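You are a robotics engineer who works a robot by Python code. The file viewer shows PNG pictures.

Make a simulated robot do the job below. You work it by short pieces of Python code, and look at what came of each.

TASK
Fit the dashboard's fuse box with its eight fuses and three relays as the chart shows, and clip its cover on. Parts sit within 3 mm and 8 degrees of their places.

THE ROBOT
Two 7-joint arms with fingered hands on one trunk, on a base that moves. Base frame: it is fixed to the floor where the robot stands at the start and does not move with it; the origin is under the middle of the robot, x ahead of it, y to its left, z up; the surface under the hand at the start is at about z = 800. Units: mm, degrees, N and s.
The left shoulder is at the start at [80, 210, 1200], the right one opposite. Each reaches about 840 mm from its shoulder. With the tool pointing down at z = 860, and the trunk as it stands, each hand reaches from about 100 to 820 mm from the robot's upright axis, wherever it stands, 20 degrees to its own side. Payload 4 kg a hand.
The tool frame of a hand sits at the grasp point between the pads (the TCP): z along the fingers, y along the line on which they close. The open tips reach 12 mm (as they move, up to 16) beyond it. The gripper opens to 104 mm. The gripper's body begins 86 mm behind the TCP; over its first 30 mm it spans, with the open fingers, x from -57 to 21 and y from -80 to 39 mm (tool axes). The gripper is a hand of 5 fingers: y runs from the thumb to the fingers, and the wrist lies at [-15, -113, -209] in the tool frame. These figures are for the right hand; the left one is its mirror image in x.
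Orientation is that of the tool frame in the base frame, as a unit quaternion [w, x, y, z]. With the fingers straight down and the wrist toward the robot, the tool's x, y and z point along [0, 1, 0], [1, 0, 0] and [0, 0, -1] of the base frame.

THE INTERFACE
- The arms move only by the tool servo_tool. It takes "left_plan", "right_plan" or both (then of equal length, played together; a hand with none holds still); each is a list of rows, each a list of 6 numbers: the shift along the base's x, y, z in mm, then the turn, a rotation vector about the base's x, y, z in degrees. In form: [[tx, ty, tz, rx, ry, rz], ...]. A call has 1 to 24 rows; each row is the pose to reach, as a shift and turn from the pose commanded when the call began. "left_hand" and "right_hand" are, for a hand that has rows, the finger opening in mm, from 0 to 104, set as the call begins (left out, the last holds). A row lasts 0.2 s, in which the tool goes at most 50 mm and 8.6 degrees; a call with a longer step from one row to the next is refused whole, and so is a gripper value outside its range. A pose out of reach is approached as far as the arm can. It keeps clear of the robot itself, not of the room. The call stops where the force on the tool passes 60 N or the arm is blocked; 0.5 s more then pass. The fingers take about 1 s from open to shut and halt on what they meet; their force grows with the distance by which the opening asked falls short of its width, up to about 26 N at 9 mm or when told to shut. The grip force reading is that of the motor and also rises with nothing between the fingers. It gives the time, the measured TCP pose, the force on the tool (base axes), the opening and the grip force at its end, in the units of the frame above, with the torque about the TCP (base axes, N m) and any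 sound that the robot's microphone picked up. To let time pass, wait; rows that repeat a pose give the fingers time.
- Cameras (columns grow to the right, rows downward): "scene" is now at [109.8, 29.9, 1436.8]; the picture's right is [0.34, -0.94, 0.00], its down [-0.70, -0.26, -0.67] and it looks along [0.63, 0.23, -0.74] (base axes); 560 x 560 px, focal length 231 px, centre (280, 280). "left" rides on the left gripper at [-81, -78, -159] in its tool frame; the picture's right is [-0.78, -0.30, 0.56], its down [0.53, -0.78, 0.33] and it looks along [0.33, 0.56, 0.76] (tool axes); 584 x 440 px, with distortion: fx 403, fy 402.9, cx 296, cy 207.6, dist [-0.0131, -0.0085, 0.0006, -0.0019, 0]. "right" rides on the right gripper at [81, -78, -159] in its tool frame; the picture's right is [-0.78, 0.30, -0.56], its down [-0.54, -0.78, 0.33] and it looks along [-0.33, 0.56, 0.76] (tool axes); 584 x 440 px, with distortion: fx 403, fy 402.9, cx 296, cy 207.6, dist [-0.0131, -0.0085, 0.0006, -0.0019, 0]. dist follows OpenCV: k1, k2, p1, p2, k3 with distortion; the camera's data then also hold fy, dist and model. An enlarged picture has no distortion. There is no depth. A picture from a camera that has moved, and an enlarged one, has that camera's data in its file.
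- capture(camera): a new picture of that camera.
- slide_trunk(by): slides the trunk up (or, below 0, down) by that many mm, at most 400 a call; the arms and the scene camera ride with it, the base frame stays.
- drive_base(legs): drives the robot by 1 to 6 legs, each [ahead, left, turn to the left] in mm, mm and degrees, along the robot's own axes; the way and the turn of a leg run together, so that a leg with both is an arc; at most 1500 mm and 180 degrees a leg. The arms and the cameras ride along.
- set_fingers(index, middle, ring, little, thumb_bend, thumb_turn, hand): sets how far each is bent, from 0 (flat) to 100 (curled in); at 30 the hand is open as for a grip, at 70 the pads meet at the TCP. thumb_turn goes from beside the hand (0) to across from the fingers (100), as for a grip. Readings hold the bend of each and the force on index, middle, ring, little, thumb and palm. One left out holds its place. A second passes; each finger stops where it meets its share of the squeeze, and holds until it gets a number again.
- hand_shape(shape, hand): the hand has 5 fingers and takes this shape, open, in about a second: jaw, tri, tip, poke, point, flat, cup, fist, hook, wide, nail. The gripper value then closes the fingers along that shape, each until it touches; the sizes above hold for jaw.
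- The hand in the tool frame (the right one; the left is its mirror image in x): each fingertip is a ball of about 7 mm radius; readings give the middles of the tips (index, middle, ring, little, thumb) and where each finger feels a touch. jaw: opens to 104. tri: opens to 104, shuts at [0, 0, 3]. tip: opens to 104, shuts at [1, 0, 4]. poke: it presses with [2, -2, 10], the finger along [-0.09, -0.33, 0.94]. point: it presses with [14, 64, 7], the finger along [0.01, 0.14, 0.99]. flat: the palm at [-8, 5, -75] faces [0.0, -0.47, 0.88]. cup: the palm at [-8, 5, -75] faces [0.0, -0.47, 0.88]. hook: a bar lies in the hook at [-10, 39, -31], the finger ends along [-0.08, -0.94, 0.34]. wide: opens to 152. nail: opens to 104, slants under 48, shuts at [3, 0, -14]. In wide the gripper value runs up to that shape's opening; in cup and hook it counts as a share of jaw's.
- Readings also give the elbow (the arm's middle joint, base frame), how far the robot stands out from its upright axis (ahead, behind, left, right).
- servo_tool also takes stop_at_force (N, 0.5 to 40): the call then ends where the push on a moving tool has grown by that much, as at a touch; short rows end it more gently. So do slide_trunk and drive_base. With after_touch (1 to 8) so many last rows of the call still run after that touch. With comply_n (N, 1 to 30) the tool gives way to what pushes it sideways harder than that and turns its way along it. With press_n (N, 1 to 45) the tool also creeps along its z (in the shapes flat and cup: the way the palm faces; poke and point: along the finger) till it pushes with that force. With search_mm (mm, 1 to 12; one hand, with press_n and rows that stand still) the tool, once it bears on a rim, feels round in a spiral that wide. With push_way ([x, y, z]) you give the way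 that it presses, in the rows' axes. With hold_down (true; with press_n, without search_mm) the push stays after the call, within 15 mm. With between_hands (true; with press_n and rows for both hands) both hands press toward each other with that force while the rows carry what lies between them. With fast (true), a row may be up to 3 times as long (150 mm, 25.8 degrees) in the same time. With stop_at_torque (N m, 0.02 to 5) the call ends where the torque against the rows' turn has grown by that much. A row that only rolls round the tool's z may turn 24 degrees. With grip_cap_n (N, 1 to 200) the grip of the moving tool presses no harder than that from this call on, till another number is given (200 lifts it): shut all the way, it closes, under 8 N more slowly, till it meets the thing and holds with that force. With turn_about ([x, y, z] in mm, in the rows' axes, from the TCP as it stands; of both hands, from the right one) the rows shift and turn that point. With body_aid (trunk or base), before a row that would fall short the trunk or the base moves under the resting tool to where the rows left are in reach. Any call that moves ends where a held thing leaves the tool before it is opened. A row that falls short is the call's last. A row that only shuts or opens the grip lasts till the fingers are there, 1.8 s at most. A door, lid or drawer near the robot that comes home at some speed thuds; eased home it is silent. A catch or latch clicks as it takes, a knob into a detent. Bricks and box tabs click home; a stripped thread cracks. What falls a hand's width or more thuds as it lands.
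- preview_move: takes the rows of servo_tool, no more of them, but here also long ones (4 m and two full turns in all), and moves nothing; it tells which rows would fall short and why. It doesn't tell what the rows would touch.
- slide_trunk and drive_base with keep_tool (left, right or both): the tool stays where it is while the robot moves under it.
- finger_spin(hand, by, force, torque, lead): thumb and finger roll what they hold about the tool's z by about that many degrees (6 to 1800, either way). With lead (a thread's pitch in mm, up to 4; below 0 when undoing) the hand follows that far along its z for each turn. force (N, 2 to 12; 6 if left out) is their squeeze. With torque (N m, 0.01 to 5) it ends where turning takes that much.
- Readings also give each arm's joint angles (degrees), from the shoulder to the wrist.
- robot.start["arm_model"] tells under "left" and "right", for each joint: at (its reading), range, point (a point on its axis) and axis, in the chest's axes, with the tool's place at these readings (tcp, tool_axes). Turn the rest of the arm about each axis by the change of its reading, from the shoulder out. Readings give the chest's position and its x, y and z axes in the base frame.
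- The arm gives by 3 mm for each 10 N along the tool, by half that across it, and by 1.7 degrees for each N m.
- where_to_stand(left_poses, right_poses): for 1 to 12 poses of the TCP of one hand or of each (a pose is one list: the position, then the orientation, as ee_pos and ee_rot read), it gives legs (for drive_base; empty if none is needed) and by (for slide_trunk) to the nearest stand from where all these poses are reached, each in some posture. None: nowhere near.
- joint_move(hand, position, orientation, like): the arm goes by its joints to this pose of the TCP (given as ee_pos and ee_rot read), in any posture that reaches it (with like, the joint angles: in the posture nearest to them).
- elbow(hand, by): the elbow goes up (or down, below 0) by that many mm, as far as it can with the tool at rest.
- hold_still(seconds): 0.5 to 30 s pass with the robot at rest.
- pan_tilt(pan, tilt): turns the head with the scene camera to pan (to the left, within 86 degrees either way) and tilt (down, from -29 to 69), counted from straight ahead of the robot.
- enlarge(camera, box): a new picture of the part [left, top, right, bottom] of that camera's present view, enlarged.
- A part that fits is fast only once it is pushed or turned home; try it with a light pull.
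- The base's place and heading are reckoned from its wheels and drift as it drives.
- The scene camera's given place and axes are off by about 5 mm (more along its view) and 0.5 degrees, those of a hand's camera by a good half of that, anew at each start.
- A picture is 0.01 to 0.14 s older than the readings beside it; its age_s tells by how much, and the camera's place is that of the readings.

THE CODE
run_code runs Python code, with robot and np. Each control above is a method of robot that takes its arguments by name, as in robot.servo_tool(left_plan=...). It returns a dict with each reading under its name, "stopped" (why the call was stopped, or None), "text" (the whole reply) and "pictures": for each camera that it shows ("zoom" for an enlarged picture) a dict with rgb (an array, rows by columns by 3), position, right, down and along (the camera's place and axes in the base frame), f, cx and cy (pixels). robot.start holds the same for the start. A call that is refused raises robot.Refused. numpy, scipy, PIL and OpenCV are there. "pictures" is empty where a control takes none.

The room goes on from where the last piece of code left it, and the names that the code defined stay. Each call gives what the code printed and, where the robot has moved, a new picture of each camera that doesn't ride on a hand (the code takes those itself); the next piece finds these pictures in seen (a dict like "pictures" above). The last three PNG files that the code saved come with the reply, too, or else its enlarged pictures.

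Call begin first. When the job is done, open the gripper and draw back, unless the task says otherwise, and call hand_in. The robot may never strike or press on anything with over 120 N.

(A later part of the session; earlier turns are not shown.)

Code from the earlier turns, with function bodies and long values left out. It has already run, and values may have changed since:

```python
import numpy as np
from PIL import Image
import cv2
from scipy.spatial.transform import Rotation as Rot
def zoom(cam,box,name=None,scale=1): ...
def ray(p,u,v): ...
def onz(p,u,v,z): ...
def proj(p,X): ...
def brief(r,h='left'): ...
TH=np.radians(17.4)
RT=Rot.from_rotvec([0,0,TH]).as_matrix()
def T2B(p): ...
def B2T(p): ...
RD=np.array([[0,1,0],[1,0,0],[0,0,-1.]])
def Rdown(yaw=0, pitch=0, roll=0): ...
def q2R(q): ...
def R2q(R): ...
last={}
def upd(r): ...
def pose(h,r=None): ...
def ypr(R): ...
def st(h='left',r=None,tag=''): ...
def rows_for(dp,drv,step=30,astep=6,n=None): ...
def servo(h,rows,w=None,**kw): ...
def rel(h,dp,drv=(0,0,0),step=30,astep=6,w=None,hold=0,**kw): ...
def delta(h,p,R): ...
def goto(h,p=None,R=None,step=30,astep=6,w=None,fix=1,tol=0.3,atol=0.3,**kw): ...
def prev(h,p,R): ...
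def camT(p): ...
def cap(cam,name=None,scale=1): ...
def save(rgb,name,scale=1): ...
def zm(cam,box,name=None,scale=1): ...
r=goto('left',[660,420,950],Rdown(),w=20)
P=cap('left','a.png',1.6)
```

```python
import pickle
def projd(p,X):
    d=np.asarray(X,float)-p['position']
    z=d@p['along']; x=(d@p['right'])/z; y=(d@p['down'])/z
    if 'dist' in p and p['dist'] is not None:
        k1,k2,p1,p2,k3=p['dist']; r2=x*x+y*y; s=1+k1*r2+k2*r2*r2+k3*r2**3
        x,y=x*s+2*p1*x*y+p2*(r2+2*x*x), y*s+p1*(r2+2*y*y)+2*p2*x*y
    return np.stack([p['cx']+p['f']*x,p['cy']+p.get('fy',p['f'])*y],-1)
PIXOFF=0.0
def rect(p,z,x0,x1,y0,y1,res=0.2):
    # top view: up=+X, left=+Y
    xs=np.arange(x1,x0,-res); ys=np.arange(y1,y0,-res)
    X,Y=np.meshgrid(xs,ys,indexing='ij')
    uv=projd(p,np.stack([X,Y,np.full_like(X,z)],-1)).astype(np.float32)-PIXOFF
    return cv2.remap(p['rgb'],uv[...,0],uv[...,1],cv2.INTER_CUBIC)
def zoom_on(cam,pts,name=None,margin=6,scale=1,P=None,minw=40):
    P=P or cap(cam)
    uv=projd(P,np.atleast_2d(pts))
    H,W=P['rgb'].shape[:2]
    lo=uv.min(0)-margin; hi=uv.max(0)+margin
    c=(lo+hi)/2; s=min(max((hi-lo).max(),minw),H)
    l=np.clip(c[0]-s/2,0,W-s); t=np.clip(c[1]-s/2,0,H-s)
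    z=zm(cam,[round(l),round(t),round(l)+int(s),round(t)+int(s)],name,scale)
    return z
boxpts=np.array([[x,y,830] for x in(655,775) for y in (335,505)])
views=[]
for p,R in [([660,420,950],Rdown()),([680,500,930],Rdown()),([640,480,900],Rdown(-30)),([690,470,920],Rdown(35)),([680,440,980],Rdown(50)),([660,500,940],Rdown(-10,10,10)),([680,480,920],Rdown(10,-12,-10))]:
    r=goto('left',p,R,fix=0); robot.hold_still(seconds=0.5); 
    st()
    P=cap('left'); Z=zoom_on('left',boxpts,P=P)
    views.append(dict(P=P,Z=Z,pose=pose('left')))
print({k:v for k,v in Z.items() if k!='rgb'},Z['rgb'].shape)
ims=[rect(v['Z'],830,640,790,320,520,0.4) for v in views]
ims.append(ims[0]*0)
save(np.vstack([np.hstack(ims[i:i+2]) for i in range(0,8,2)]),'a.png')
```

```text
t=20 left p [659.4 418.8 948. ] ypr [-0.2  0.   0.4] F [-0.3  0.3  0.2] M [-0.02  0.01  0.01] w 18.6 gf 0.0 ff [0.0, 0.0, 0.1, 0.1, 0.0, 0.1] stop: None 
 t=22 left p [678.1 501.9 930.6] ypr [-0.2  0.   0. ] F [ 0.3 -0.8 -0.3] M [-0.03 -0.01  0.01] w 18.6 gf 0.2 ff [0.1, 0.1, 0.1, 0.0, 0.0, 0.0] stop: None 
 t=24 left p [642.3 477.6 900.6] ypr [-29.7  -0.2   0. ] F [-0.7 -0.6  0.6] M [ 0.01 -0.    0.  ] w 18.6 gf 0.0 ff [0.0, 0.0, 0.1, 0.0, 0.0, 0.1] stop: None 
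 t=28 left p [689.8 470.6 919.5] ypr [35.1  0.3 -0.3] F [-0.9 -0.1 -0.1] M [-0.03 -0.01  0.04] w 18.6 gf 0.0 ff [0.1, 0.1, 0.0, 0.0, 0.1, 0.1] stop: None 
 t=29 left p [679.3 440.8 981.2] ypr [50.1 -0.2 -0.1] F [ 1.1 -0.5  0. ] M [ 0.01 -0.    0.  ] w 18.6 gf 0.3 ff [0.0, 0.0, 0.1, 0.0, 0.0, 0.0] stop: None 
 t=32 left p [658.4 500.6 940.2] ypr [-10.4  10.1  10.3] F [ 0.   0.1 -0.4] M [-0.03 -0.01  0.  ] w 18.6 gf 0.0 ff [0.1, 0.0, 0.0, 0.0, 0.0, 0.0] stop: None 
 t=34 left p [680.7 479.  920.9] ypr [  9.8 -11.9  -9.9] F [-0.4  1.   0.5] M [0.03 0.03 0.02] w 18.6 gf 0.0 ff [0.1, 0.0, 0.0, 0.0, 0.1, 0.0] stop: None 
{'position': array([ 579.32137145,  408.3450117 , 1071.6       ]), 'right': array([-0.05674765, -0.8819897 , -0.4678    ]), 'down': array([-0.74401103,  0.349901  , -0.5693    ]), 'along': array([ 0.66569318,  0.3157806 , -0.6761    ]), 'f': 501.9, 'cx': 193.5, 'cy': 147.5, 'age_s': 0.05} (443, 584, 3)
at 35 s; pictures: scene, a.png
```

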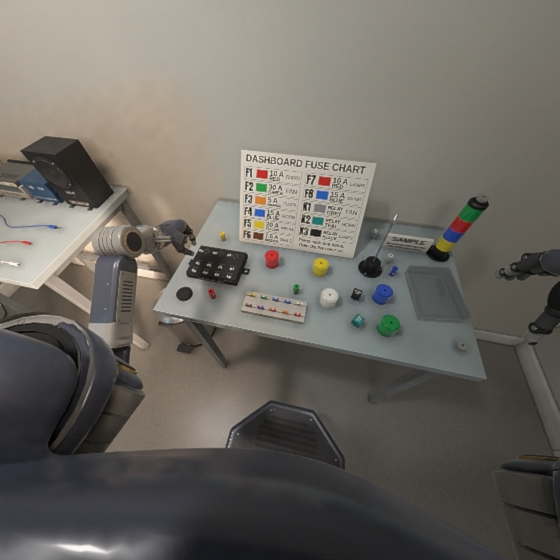

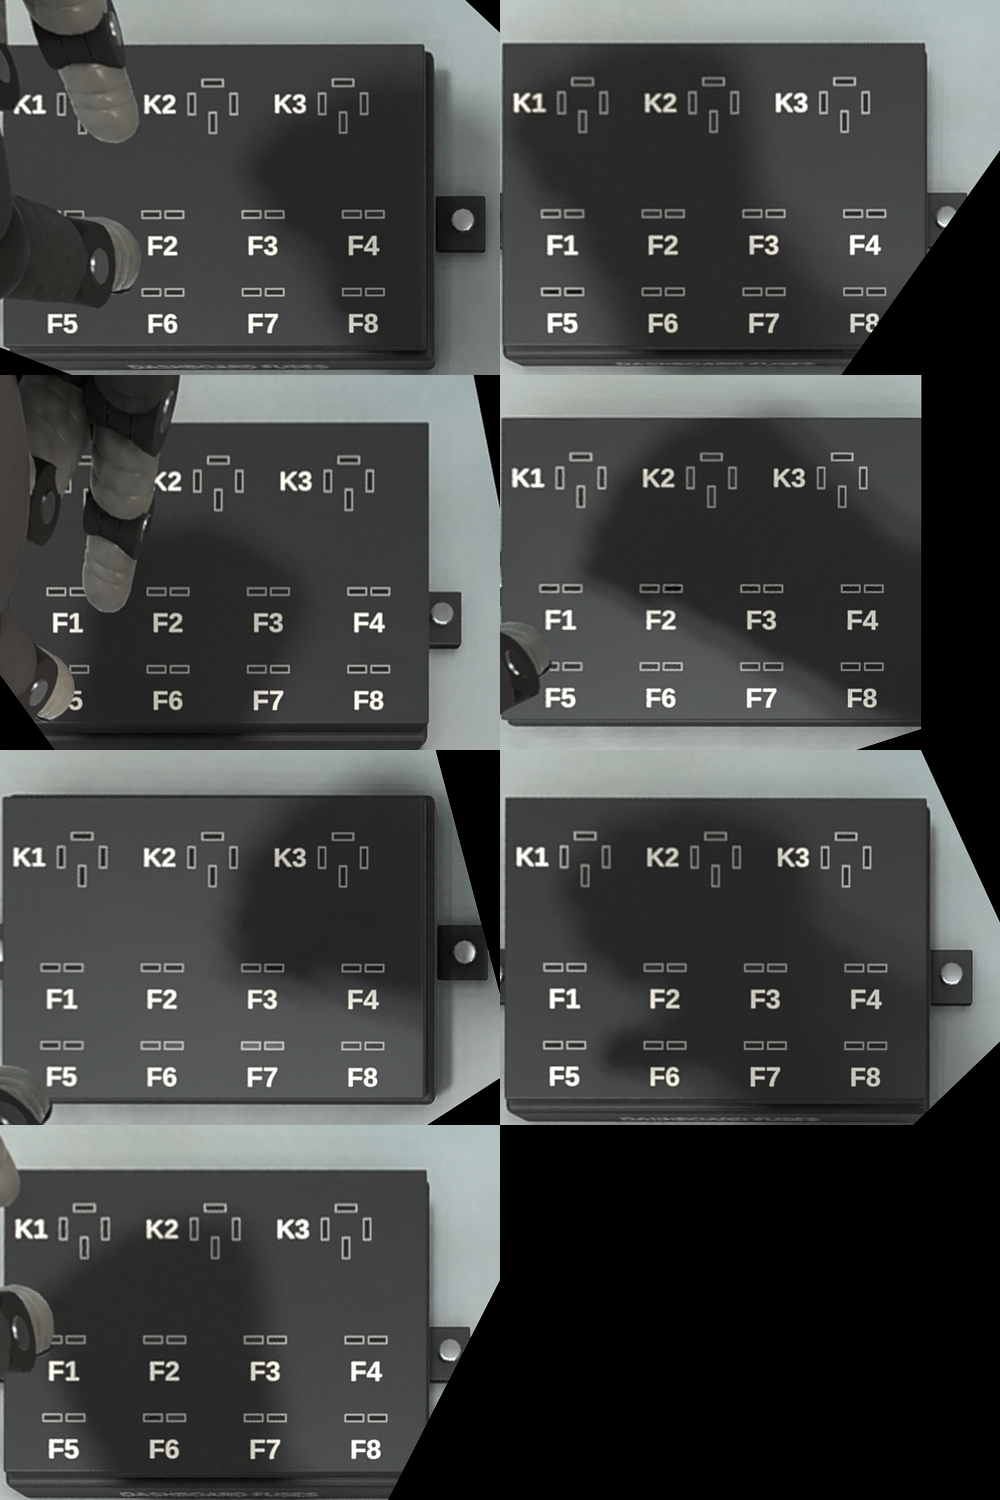

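```python
from scipy.optimize import least_squares
PIXOFF=0.5
RES=0.2; X0,X1,Y0,Y1=640,790,320,520
def gray(im): 
    g=cv2.cvtColor(im,cv2.COLOR_RGB2GRAY).astype(np.float32)
    return g
def hp(g,s=8): 
    g=np.log(g+10); return cv2.GaussianBlur(g,(0,0),1.0)-cv2.GaussianBlur(g,(0,0),s)
def subpix(m):
    _,mx,_,(j,i)=cv2.minMaxLoc(m)
    di=dj=0
    if 0<i<m.shape[0]-1: di=0.5*(m[i-1,j]-m[i+1,j])/(m[i-1,j]-2*m[i,j]+m[i+1,j])
    if 0<j<m.shape[1]-1: dj=0.5*(m[i,j-1]-m[i,j+1])/(m[i,j-1]-2*m[i,j]+m[i,j+1])
    return i+di,j+dj,mx
ref=hp(gray(rect(views[4]['Z'],830,X0,X1,Y0,Y1,RES)))
# feature centres in ref (0.4 mm px coordinates from the montage, minus 750 rows)
fe={}
for k,u in enumerate([62,162,262,363]):
    fe[f'F{k+1}']=(u,968-750); fe[f'F{k+5}']=(u,1046-750)
    fe[f'LF{k+1}']=(u,999-750); fe[f'LF{k+5}']=(u,1077-750)
for k,u in enumerate([82,212,343]):
    fe[f'K{k+1}']=(u,857-750); fe[f'LK{k+1}']=(u-53,857-750)
obs=[]
for vi,v in enumerate(views):
    g=hp(gray(rect(v['Z'],830,X0,X1,Y0,Y1,RES)))
    for n,(u,w) in fe.items():
        j,i=2*u,2*w; hw,hh=(56,62) if n[0]=='K' else ((50,20) if n[0]=='F' else (40,28))
        t=ref[i-hh:i+hh+1,j-hw:j+hw+1]; s=18
        if j-hw-s<0: s=j-hw
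        m=cv2.matchTemplate(g[i-hh-s:i+hh+s+1,j-hw-s:j+hw+s+1],t,cv2.TM_CCOEFF_NORMED)
        a,b,mx=subpix(m)
        if mx>0.85:
            X=np.array([X1-(i+a-s)*RES,Y1-(j+b-s)*RES,830])
            obs.append((vi,n,projd(v['Z'],X)))
print(len(obs),[sum(o[0]==i for o in obs) for i in range(len(views))])
def corr(p,c):
    Rc=np.stack([p['right'],p['down'],p['along']],1)
    U,_,Vt=np.linalg.svd(Rc); Rc=U@Vt
    q=dict(p); q['position']=p['position']+Rc@c[:3]
    R2=Rc@Rot.from_rotvec(np.radians(c[3:6])).as_matrix()
    q['right'],q['down'],q['along']=R2.T
    return q
names=list(fe)
def resid(x):
    c=x[:6]; z=x[6]; P=x[7:].reshape(-1,2)
    cs=[corr(v['Z'],c) for v in views]
    out=[(onz(cs[vi],uv[0],uv[1],z)[:2]-P[names.index(n)]) for vi,n,uv in obs]
    return np.r_[np.ravel(out)/0.15,c[:3]/3,c[3:]/0.4]
x0=np.r_[np.zeros(6),830,np.ravel([[X1-0.4*fe[n][1],Y1-0.4*fe[n][0]] for n in names])]
s=least_squares(resid,x0)
print(s.x[:7].round(2), 'sd',np.sqrt(np.diag(np.linalg.inv(s.jac.T@s.jac)))[:9].round(2))
rr=s.fun[:-6].reshape(-1,2)*0.15
for i in range(len(views)):
    m=np.array([o[0]==i for o in obs]); print(i,rr[m].mean(0).round(2),rr[m].std(0).round(2))
for n,p in zip(names,s.x[7:].reshape(-1,2)): print(n,p.round(2))
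```

```text
141 [17, 21, 17, 21, 22, 22, 21]
[-1.0100e+00  5.6300e+00 -1.1400e+00  7.9000e-01  8.0000e-02 -6.9000e-01
  8.3029e+02] sd [0.14 0.17 0.12 0.03 0.03 0.02 0.12 0.07 0.07]
0 [0.22 0.46] [0.12 0.28]
1 [0.58 0.39] [0.16 0.17]
2 [-0.09 -0.35] [0.34 0.16]
3 [0.28 0.3 ] [0.18 0.12]
4 [-0.11 -0.26] [0.31 0.13]
5 [-0.36  0.01] [0.12 0.19]
6 [-0.48 -0.52] [0.05 0.13]
F1 [702.39 495.16]
F5 [671.03 494.83]
LF1 [689.92 494.93]
LF5 [658.79 494.71]
F2 [702.61 455.08]
F6 [671.3  454.91]
LF2 [690.21 454.99]
LF6 [658.93 454.82]
F3 [702.92 415.01]
F7 [671.56 414.91]
LF3 [690.49 414.95]
LF7 [659.16 414.85]
F4 [703.23 374.43]
F8 [671.82 374.38]
LF4 [690.78 374.38]
LF8 [659.33 374.31]
K1 [747.25 487.38]
LK1 [747.11 508.61]
K2 [747.57 435.24]
LK2 [747.45 456.57]
K3 [748.05 382.54]
LK3 [747.86 403.88]
at 35 s; pictures: none, as the robot has not moved
```

```python
nv=len(views)
def corr2(p,e,tcp):
    # world-frame small motion about tcp
    Re=Rot.from_rotvec(np.radians(e[3:])).as_matrix()
    q=dict(p); q['position']=tcp+Re@(p['position']-tcp)+e[:3]
    for k in('right','down','along'): q[k]=Re@p[k]
    return q
def resid(x,sp=0.3,sa=0.12):
    c=x[:6]; z=x[6]; E=x[7:7+6*nv].reshape(nv,6); P=x[7+6*nv:].reshape(-1,2)
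    cs=[corr2(corr(v['Z'],c),E[i],v['pose'][0]) for i,v in enumerate(views)]
    out=[(onz(cs[vi],uv[0],uv[1],z)[:2]-P[names.index(n)]) for vi,n,uv in obs]
    return np.r_[np.ravel(out)/0.06,c[:3]/2.5,c[3:]/0.3,np.ravel(E[:,:3])/sp,np.ravel(E[:,3:])/sa]
x0=np.r_[np.zeros(6),830,np.zeros(6*nv),np.ravel([[X1-0.4*fe[n][1],Y1-0.4*fe[n][0]] for n in names])]
s=least_squares(resid,x0)
print(s.x[:7].round(2), 'sd',np.sqrt(np.diag(np.linalg.inv(s.jac.T@s.jac)))[:7].round(2))
rr=s.fun[:2*len(obs)].reshape(-1,2)*0.06
print(rr.std(0))
print(s.x[7:7+6*nv].reshape(nv,6).round(2))
FP={n:p for n,p in zip(names,s.x[7+6*nv:].reshape(-1,2))}
for n in FP: 
    if n[0]!='L': print(n,FP[n].round(2))
CL=s.x[:6].copy()
r=goto('left',[600,380,950],Rdown(),fix=0)
p,R=pose('left')
tips=np.array(last['left_fingertips'])[[0,4]]@R.T+p
Z=zoom_on('left',tips,margin=40)
im=Z['rgb'].copy()
for cam,col in((Z,(255,0,0)),(corr(Z,CL),(0,255,0))):
    for t in tips:
        uv=projd(cam,t)-0.5; rad=7*cam['f']/((t-cam['position'])@cam['along'])
        cv2.circle(im,tuple(int(round(a)) for a in uv),int(rad),col,1)
save(im,'a.png',1.6)
```

```text
[ 0.0000e+00  9.1000e-01 -1.5700e+00 -1.0000e-02 -1.8000e-01 -3.0000e-02
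  8.3196e+02] sd [0.56 0.56 0.88 0.1  0.08 0.13 0.98]
[0.01583855 0.0134076 ]
[[-0.23 -0.59  0.23 -0.02  0.07 -0.11]
 [-0.24 -0.46 -0.48  0.    0.07 -0.05]
 [ 0.1   0.47  0.31  0.07  0.    0.  ]
 [-0.85 -0.15 -0.1   0.05 -0.03 -0.01]
 [ 0.5   0.38  0.06  0.05 -0.07  0.05]
 [ 0.44  0.09 -0.08 -0.02  0.01  0.13]
 [ 0.27  0.26  0.06  0.04 -0.09  0.03]]
F1 [701.99 495.12]
F5 [670.84 495.04]
F2 [702.08 455.12]
F6 [670.94 455.05]
F3 [702.18 415.17]
F7 [671.05 415.1 ]
F4 [702.27 374.85]
F8 [671.16 374.77]
K1 [746.37 487.21]
K2 [746.47 435.23]
K3 [746.58 382.91]
at 36 s; pictures: scene, a.png
```

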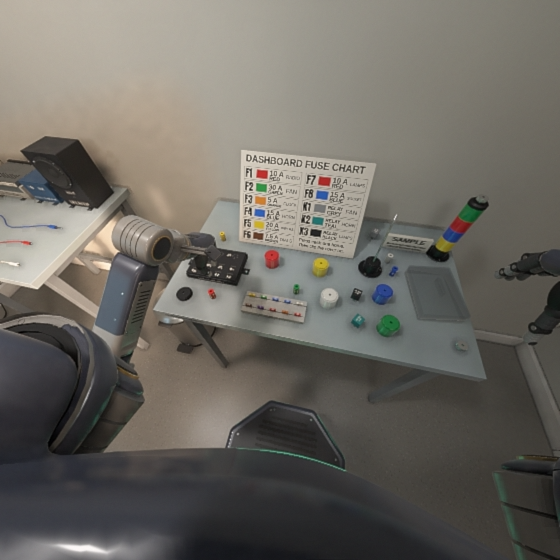

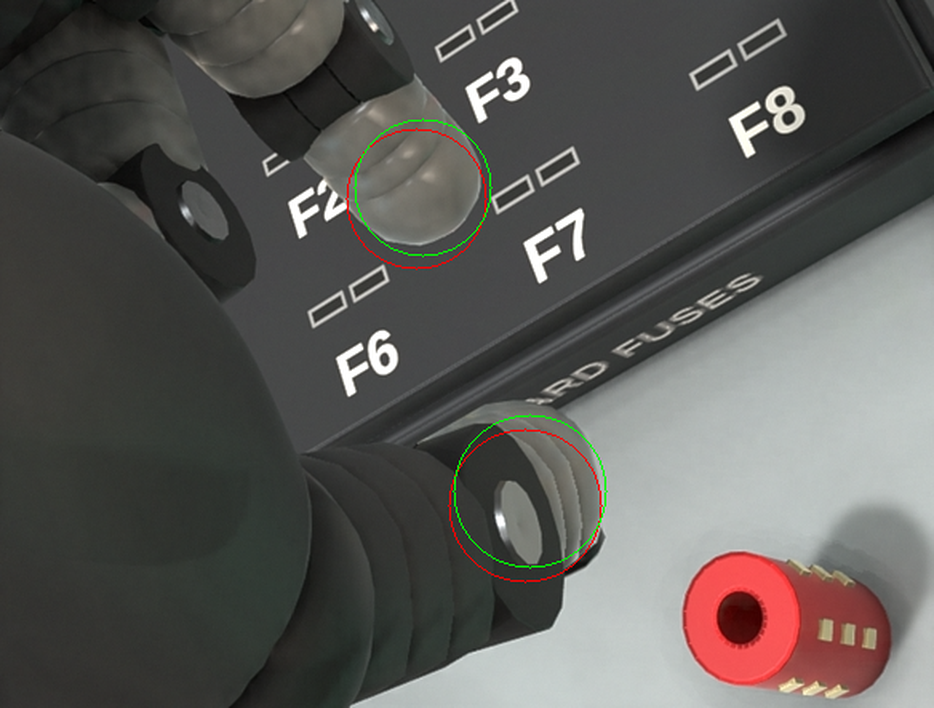

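```python
hpts=np.array([[x,y,815] for x in(560,640) for y in (110,305)])
hviews=[]
for p,R in [([580,290,920],Rdown()),([590,260,900],Rdown(35)),([550,280,910],Rdown(-25)),([600,330,900],Rdown(10))]:
    r=goto('left',p,R,fix=0); upd(robot.hold_still(seconds=0.5))
    st()
    P=cap('left'); Z=zoom_on('left',hpts,P=P)
    Zs=[zoom_on('left',np.array([[x,y,820] for x in(575,630) for y in ys]),P=P) for ys in((220,295),(160,240),(115,190))]
    hviews.append(dict(P=P,Z=Z,Zs=Zs,pose=pose('left')))
save(np.vstack([np.hstack([v['P']['rgb'] for v in hviews[i:i+2]]) for i in(0,2)]),'a.png')
save(hviews[0]['Zs'][0]['rgb'],'b.png',1.6)
save(hviews[1]['Zs'][0]['rgb'],'c.png',1.6)
```

```text
t=38 left p [579.1 290.2 920.4] ypr [0.2 0.  0. ] F [0.2 0.  0. ] M [-0.02  0.01 -0.01] w 18.6 gf 0.0 ff [0.0, 0.0, 0.0, 0.1, 0.0, 0.1] stop: None 
 t=41 left p [592.1 260.1 899.9] ypr [34.8 -0.2  0.2] F [-0.7 -0.4  0.3] M [-0.02 -0.   -0.02] w 18.6 gf 0.0 ff [0.1, 0.0, 0.0, 0.0, 0.0, 0.0] stop: None 
 t=43 left p [549.6 281.3 910.2] ypr [-24.9  -0.1  -0.2] F [ 0.  -0.3  0.5] M [ 0.01 -0.03 -0.04] w 18.6 gf 0.0 ff [0.1, 0.1, 0.1, 0.0, 0.0, 0.1] stop: None 
 t=45 left p [599.9 330.1 900.5] ypr [ 9.8  0.4 -0.1] F [-0.1 -0.2  1. ] M [ 0.    0.   -0.03] w 18.6 gf 0.0 ff [0.1, 0.0, 0.0, 0.0, 0.0, 0.0] stop: None
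at 45 s; pictures: scene, a.png, b.png, c.png
```

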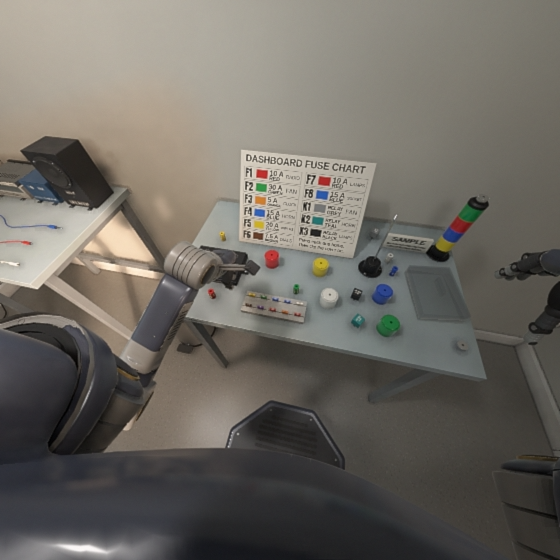

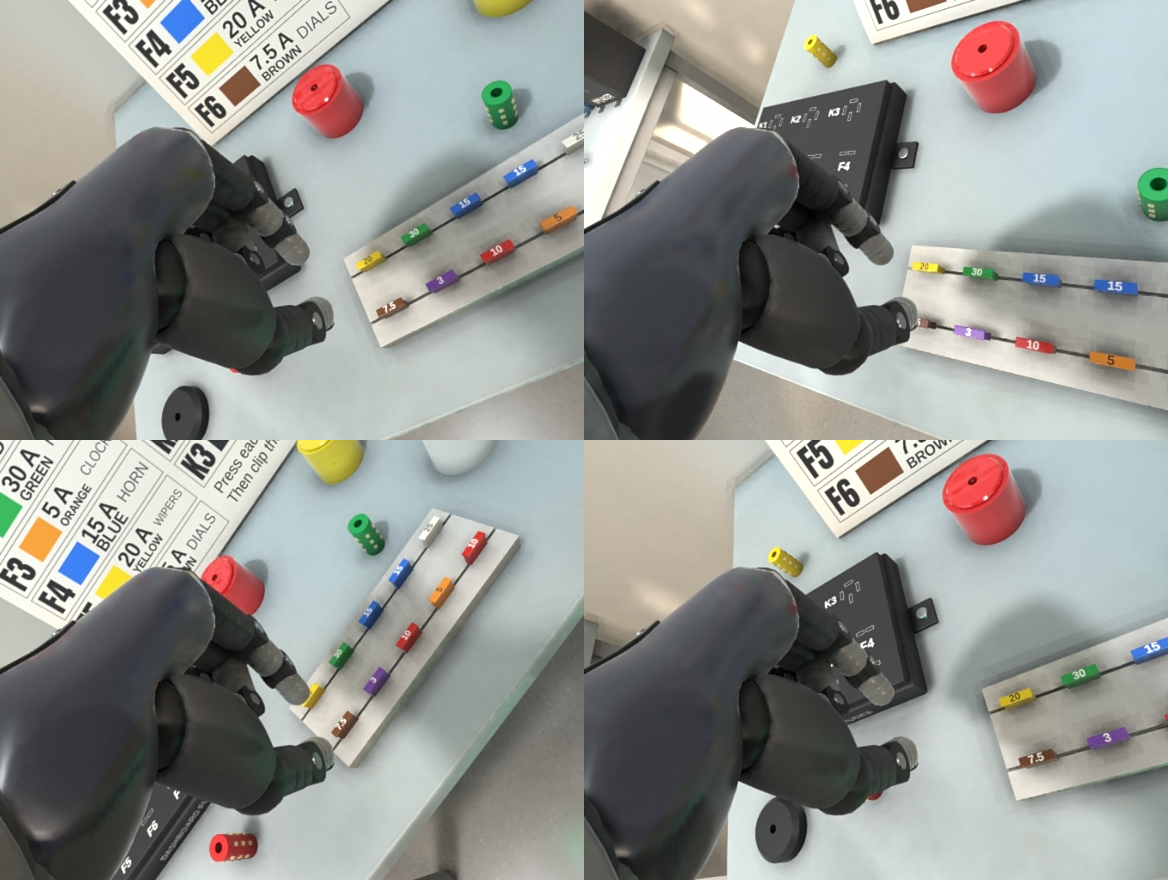

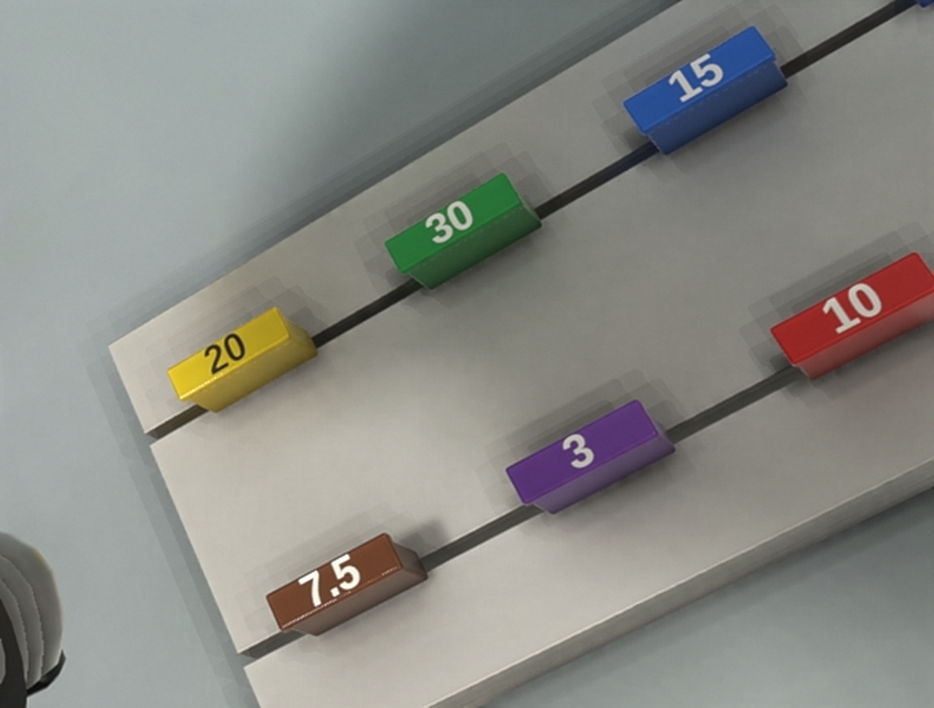

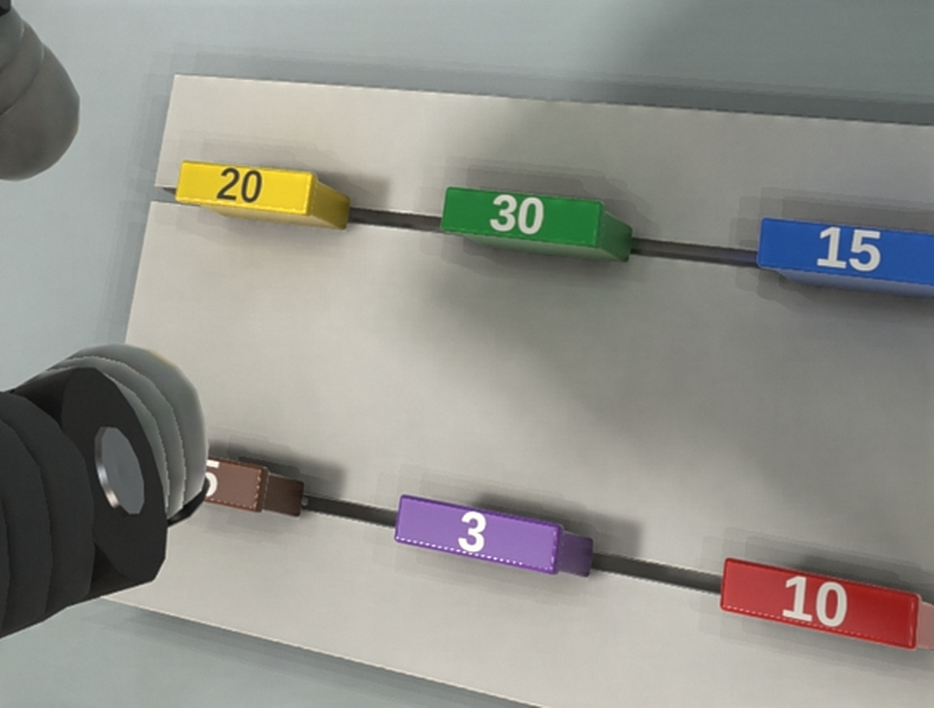

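```python
def tri(lst):
    A=np.zeros((3,3));b=np.zeros(3)
    for p,(u,v) in lst:
        d=ray(p,u,v); M=np.eye(3)-np.outer(d,d); A+=M; b+=M@p['position']
    X=np.linalg.solve(A,b)
    e=[np.linalg.norm(np.cross(X-p['position'],ray(p,u,v))) for p,(u,v) in lst]
    return X,np.round(e,2)
b=corr(hviews[0]['Zs'][0],CL); c=corr(hviews[1]['Zs'][0],CL)
for n,(p1,p2) in dict(gBL=((386,243),(446,187)),gBR=((505,172),(605,200)),gFR=((522,201),(601,240)),gFL=((402,272),(441,227)),gbot=((541,222),(629,263)),
   pBL=((505,469),(401,494)),pBR=((639,400),(563,523)),pFR=((658,433),(557,574)),pFL=((523,504),(395,541)),pbot=((675,449),(589,576)),hold=((108,347),(175,74))).items():
    X,e=tri([(b,np.array(p1)/1.6),(c,np.array(p2)/1.6)]); print(n,X.round(1),e)
ims=[rect(corr(v['Z'],CL),824,565,645,105,305,0.2) for v in hviews]
save(np.vstack(ims),'a.png')
```

```text
gBL [615.3 255.8 830.5] [0.47 0.47]
gBR [616.  237.1 829.1] [0.34 0.34]
gFR [611.5 237.2 828.3] [0.39 0.39]
gFL [610.6 255.8 830.2] [0.49 0.49]
gbot [610.9 237.2 819.6] [0.02 0.02]
pBL [579.8 255.9 830.2] [0.33 0.33]
pBR [580.1 237.2 828.8] [0.39 0.39]
pFR [574.9 236.9 829.8] [0.14 0.14]
pFL [574.7 255.9 830.2] [0.21 0.21]
pbot [575.4 237.4 818.7] [0.21 0.21]
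hold [629.6 304.1 817.8] [0.38 0.38]
at 45 s; pictures: a.png
```

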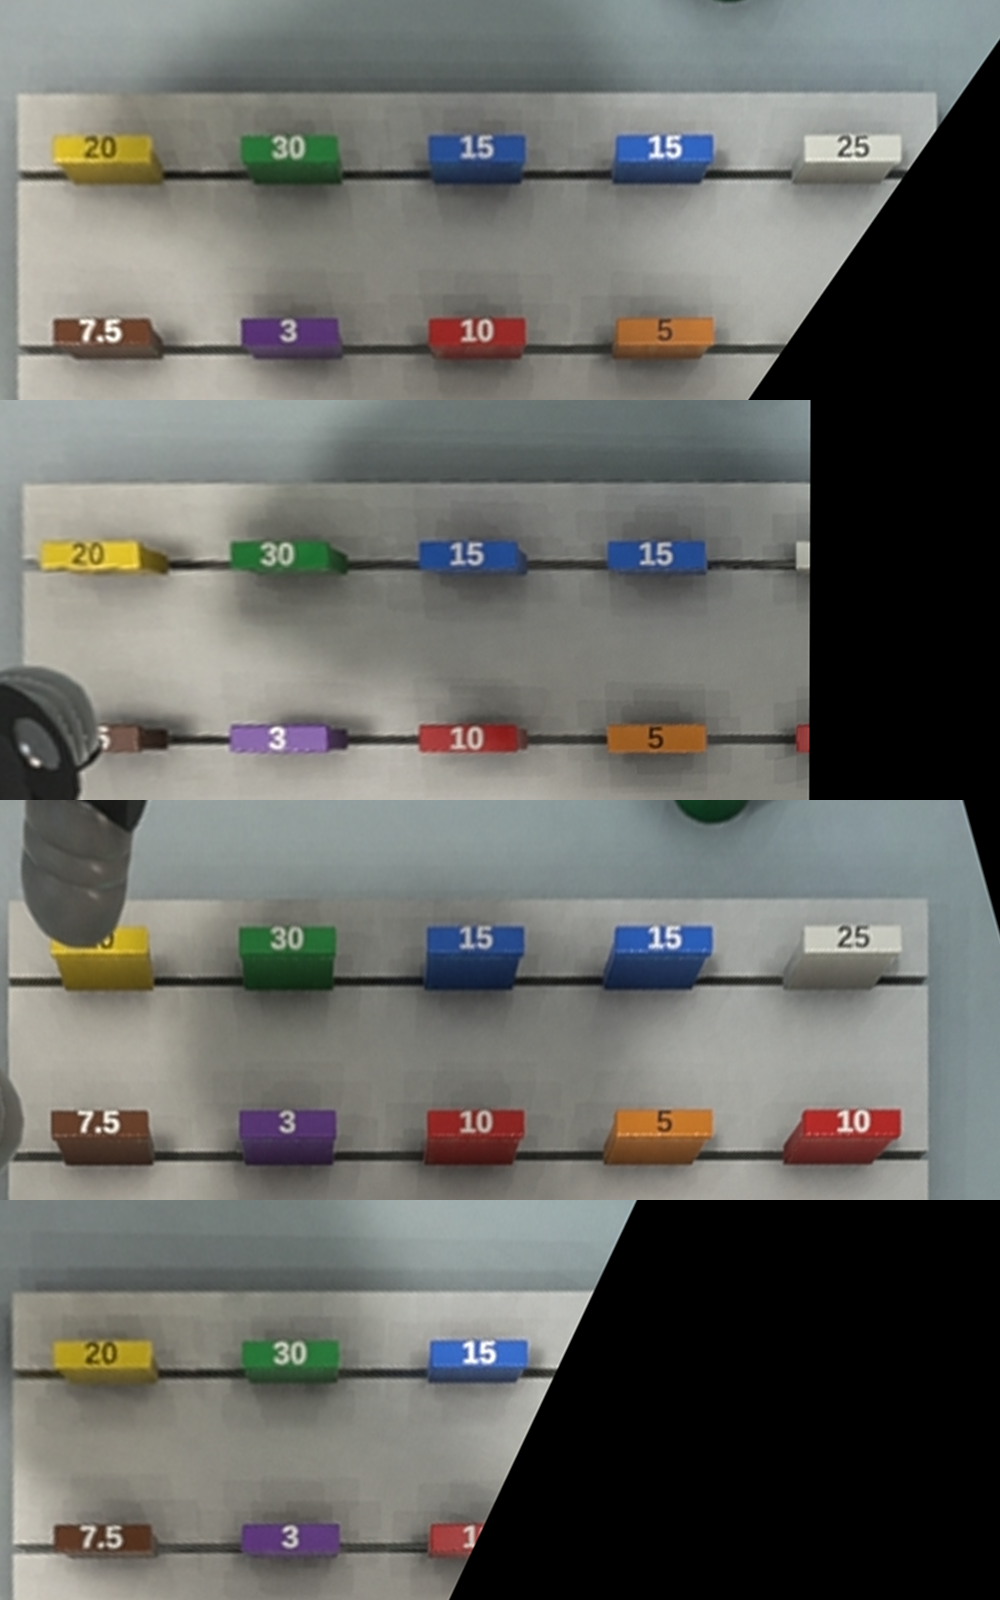

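```python
Z0=828.5
def rectm(p,z,cx,cy,hx,hy,res): return rect(p,z,cx-hx,cx+hx,cy-hy,cy+hy,res)
hc=[corr(v['Z'],CL) for v in hviews]
fnames={(0,0):'yellow',(0,1):'green',(0,2):'blue1',(0,3):'blue2',(0,4):'white',(1,0):'brown',(1,1):'purple',(1,2):'red1',(1,3):'orange',(1,4):'red2'}
for (i,j),n in fnames.items():
    cx,cy=613.3-36*i,283.5-37*j
    refv=2 if j==4 else 0
    t=gray(rectm(hc[refv],Z0,cx,cy,3.5,9,0.1)); 
    # recentre on label
    L=[]
    for k,p in enumerate(hc):
        g=gray(rectm(p,Z0,cx,cy,7.5,13,0.1))
        m=cv2.matchTemplate(hp(g,12),hp(gray(rectm(hc[refv],Z0,cx,cy,7.5,13,0.1)),12)[45:-45,70:-70],cv2.TM_CCOEFF_NORMED)
        a,b_,mx=subpix(m)
        if mx>0.8: L.append((p,projd(p,[cx-(a-45)*0.1,cy-(b_-70)*0.1,Z0])))
    if len(L)>1:
        X,e=tri(L); print(n,(X-[cx,cy,0]).round(2),e)
ims=[rect(p,Z0,565,625,115,305,0.2) for p in hc]
for im in ims:
    for (i,j),n in fnames.items():
        cx,cy=613.3-36*i,283.5-37*j
        cv2.rectangle(im,(int(round((305-cy-9.55)/0.2)),int(round((625-cx-2.55)/0.2))),(int(round((305-cy+9.55)/0.2)),int(round((625-cx+2.55)/0.2))),(255,0,255),1)
save(np.vstack(ims),'a.png')
```

```text
yellow [-7.0000e-01 -1.4000e-01  8.3009e+02] [0.32 0.48 0.44]
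green [-5.9000e-01  2.7000e-01  8.2993e+02] [0.48 0.27 0.6  0.47]
blue1 [-6.3000e-01  4.2000e-01  8.3003e+02] [0.43 0.22 0.62 0.46]
blue2 [-3.0000e-01  6.0000e-01  8.2964e+02] [0.48 0.02 0.49]
white [-1.1100e+00  1.6000e-01  8.2978e+02] [0.46 0.46]
brown [-7.7000e-01 -8.0000e-02  8.3063e+02] [0.55 0.63 0.29]
purple [-4.7000e-01  2.5000e-01  8.3008e+02] [0.48 0.27 0.58 0.47]
red1 [-1.800e-01  4.900e-01  8.296e+02] [0.52 0.06 0.47]
orange [-2.1000e-01  6.0000e-01  8.2969e+02] [0.46 0.05 0.48]
at 45 s; pictures: a.png
```

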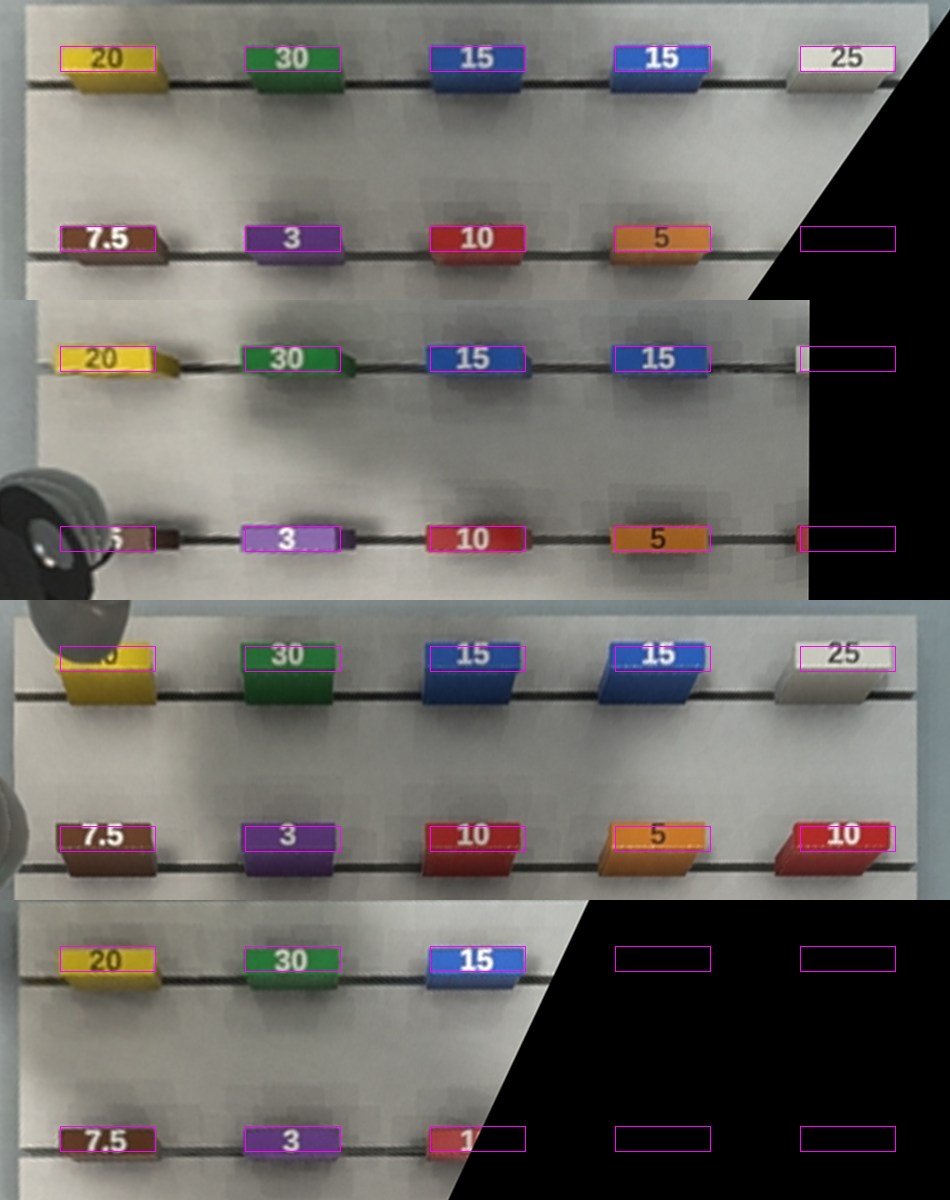

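```python
FUSE={n:np.array([612.9-36*i,283.5-36.85*j,829.9]) for (i,j),n in fnames.items()}
r=goto('left',[724,435,900],Rdown(),fix=0)
for w in (14,5):
    r=servo('left',[[0]*6]*3,w); print(w,r['left_gripper_width'],r['left_fingertips'])
r=goto('left',[724,435,848],Rdown())
st()
r=rel('left',[0,0,-9.6],step=0.4,stop_at_force=2)
st(); print(r['text'])
r=upd(robot.hold_still(seconds=1)); st()
Z=zoom_on('left',[pose('left')[0]],'a.png',margin=60,scale=1.6)
```

```text
14 13.8 [[-0.1, 14.2, 3.9], [8.9, -3.2, -47.8], [25.8, -7.0, -55.1], [36.6, -7.9, -60.5], [0.3, -14.9, 2.7]]
5 2.7 [[-0.7, 10.1, 4.3], [8.9, -3.2, -47.8], [24.4, -6.7, -55.7], [36.6, -7.5, -61.2], [0.0, -10.0, 2.5]]
 t=51 left p [722.8 434.4 847.2] ypr [-0.3 -0.1 -0.1] F [ 1.5 -0.7  0.6] M [0.02 0.   0.  ] w 2.6 gf 0.0 ff [0.1, 0.0, 0.0, 0.0, 0.0, 0.0] stop: None 
STOPPED stopped in row 18 (left hand): the force on the tool changed by as much as was asked; the commanded pose now lies on the row's line, as far along as the tool got
 t=55 left p [724.1 434.2 843.7] ypr [-0.3 -0.1 -0.1] F [-0.4  0.7 -0.2] M [-0.01  0.01  0.01] w 6.3 gf 0.0 ff [0.0, 0.1, 0.1, 0.1, 0.0, 0.0] stop: stopped in row 18 (left hand): the force on the tool changed by as much as was asked; the commanded pose now lies on the row's line, as far along as the tool got 
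t: 54.7
left_ee_pos: [561.1, 630.9, 843.7]
left_ee_rot: [0.001, 0.594, 0.804, 0.0]
left_force: [-0.6, 0.5, -0.2]
left_moment: [-0.01, 0.01, 0.01]
left_gripper_width: 6.3
left_finger_force: 0.0
left_shape: tip
left_bend: [67.0, 93.0, 95.0, 96.0, 67.0, 100.0]
left_finger forces: [0.0, 0.1, 0.1, 0.1, 0.0, 0.0]
left_fingertips: [[-0.7, 10.1, 4.3], [8.9, -3.2, -47.8], [24.4, -6.7, -55.7], [36.6, -7.5, -61.2], [0.3, -10.9, 2.6]]
left_joint angles: [61.7, 41.1, -63.8, 85.7, 34.2, -66.5, 5.1]
left_elbow: [161.0, 559.9, 968.4]
right_ee_pos: [568.7, -46.2, 1100.7]
right_ee_rot: [0.0, 0.59, 0.807, -0.001]
right_force: [0.0, -0.7, 0.3]
right_moment: [0.0, -0.02, 0.02]
right_gripper_width: 103.5
right_finger_force: 0.0
right_shape: jaw
right_bend: [30.0, 30.0, 30.0, 30.0, 30.0, 97.0]
right_finger forces: [0.0, 0.1, 0.0, 0.0, 0.0, 0.0]
right_fingertips: [[6.5, 58.4, 3.2], [-10.9, 58.7, 3.7], [-28.0, 59.1, -0.6], [-42.9, 57.4, -19.4], [-0.3, -58.7, 2.3]]
right_joint angles: [86.4, 77.2, -48.7, 127.1, 82.1, -100.1, 31.0]
right_elbow: [359.2, -307.3, 1123.2]
left joints allow a turn about the tool's z of: [110.0, -160.0]
trunk travel left (down, up): [-575.0, 265.0]
robot x, y, heading: [132.4, 145.6, 17.6]
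stands out: [598.0, 270.0, 451.0, 570.0]
chest position: [133.6, 148.0, 1201.0]
chest axes: [[0.9536, 0.301, -0.0019], [-0.301, 0.9536, 0.0002], [0.0019, 0.0004, 1.0]]
head pan, tilt: [11.9, 54.9]
stopped in row 18 (left hand): the force on the tool changed by as much as was asked; the commanded pose now lies on the row's line, as far along as the tool got
 t=56 left p [722.3 435.  842.6] ypr [-0.3 -0.1 -0.1] F [ 0.2 -0.5 -0.5] M [-0.02 -0.03  0.  ] w 7.9 gf 0.0 ff [0.0, 0.0, 0.0, 0.0, 0.0, 0.0] stop: None
at 56 s; pictures: scene, a.png
```

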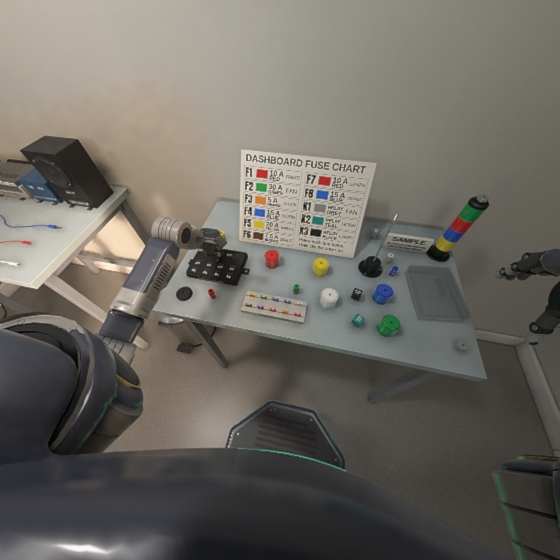

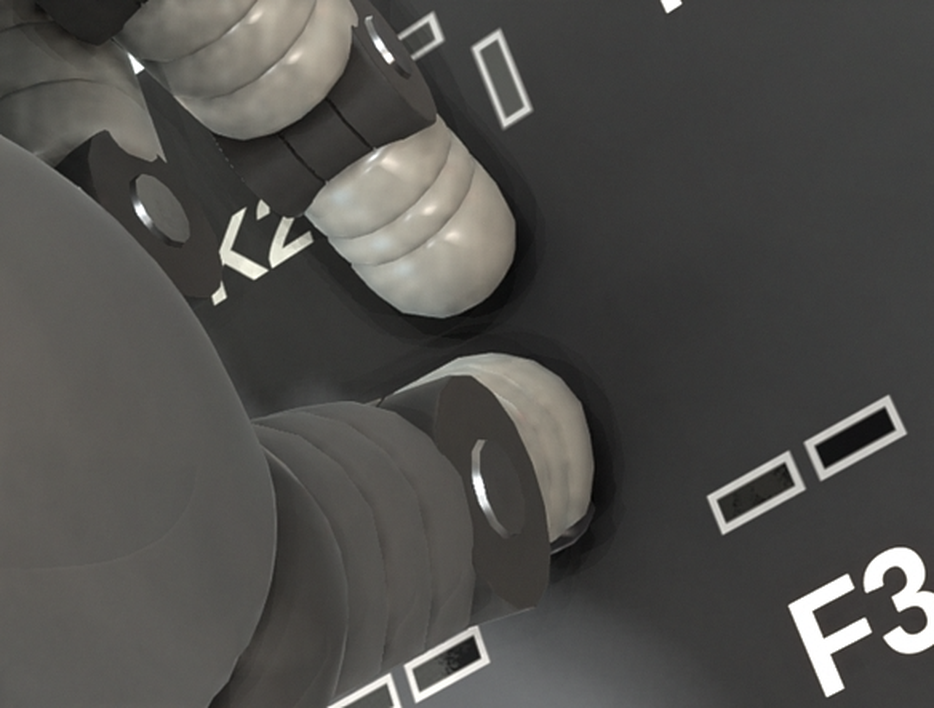

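```python
r=goto('left',[690,450,890],Rdown(),fix=0,w=16)
E=s.x[7:7+6*nv].reshape(nv,6); ZB=832.0
vc=[corr2(corr(v['Z'],CL),E[i],v['pose'][0]) for i,v in enumerate(views)]
MX0,MX1,MY0,MY1,MR=640,780,340,530,0.1
stack=np.stack([rect(p,s.x[6],MX0,MX1,MY0,MY1,MR) for p in vc])
mos=np.median(stack,0).astype(np.uint8)
save(mos,'a.png',0.6)
gm=gray(mos)
def m2w(i,j): return np.array([MX1-i*MR,MY1-j*MR])
def w2m(x,y): return (MX1-x)/MR,(MY1-y)/MR
# bright outlines -> components
bw=(gm-cv2.GaussianBlur(gm,(0,0),25)>22).astype(np.uint8)
cs,hier=cv2.findContours(bw,cv2.RETR_CCOMP,cv2.CHAIN_APPROX_NONE)
slots=[]
for c_,h in zip(cs,hier[0]):
    if h[3]>=0:
        (j,i),(a,b_),ang=cv2.minAreaRect(c_)
        if 50<max(a,b_)<80 and min(a,b_)<30:
            (j2,i2),(a2,b2),_=cv2.minAreaRect(cs[h[3]])
            slots.append((m2w(i,j),max(a,b_)*MR,min(a,b_)*MR,max(a2,b2)*MR,min(a2,b2)*MR))
for q in sorted(slots,key=lambda q:(round(q[0][0]/4),q[0][1])): print(q[0].round(2),np.round(q[1:],1))
```

```text
[671.25 370.2 ] [6.6 2.1 8.1 3.7]
[671.25 379.35] [6.5 2.1 8.  3.7]
[671.2  410.15] [6.5 2.  8.  3.6]
[671.2  419.35] [6.5 2.  8.  3.6]
[671.2 450.2] [6.4 2.  8.1 3.6]
[671.2  459.35] [6.5 2.  8.1 3.6]
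[671.2  490.25] [6.5 2.  8.2 3.7]
[671.2  499.45] [6.5 2.  8.2 3.7]
[702.3 370.2] [6.6 2.  7.9 3.6]
[702.25 379.35] [6.5 1.9 8.  3.6]
[702.2  410.25] [6.5 2.  8.  3.6]
[702.2  419.35] [6.5 2.  8.1 3.6]
[702.25 450.25] [6.5 1.9 8.  3.6]
[702.25 459.4 ] [6.4 1.9 8.1 3.6]
[702.15 490.25] [6.5 1.9 8.2 3.7]
[702.2  499.45] [6.5 2.  8.3 3.7]
[738.85 382.8 ] [7.3 2.  9.3 3.6]
[738.8  434.85] [7.2 1.9 9.3 3.7]
[738.75 486.9 ] [7.3 2.  9.4 3.9]
[746.35 374.45] [7.3 2.1 9.3 3.5]
[746.35 391.2 ] [7.3 2.  9.5 3.6]
[746.35 426.5 ] [7.3 2.  9.4 3.6]
[746.35 443.25] [7.3 1.9 9.4 3.6]
[746.3  478.55] [7.4 2.1 9.4 3.9]
[746.25 495.3 ] [7.3 2.  9.4 3.8]
[754.75 382.8 ] [7.4 1.9 9.2 3.7]
[754.7  434.85] [7.3 2.  9.3 3.8]
[754.65 486.95] [7.3 2.1 9.2 3.8]
at 56 s; pictures: scene, a.png
```

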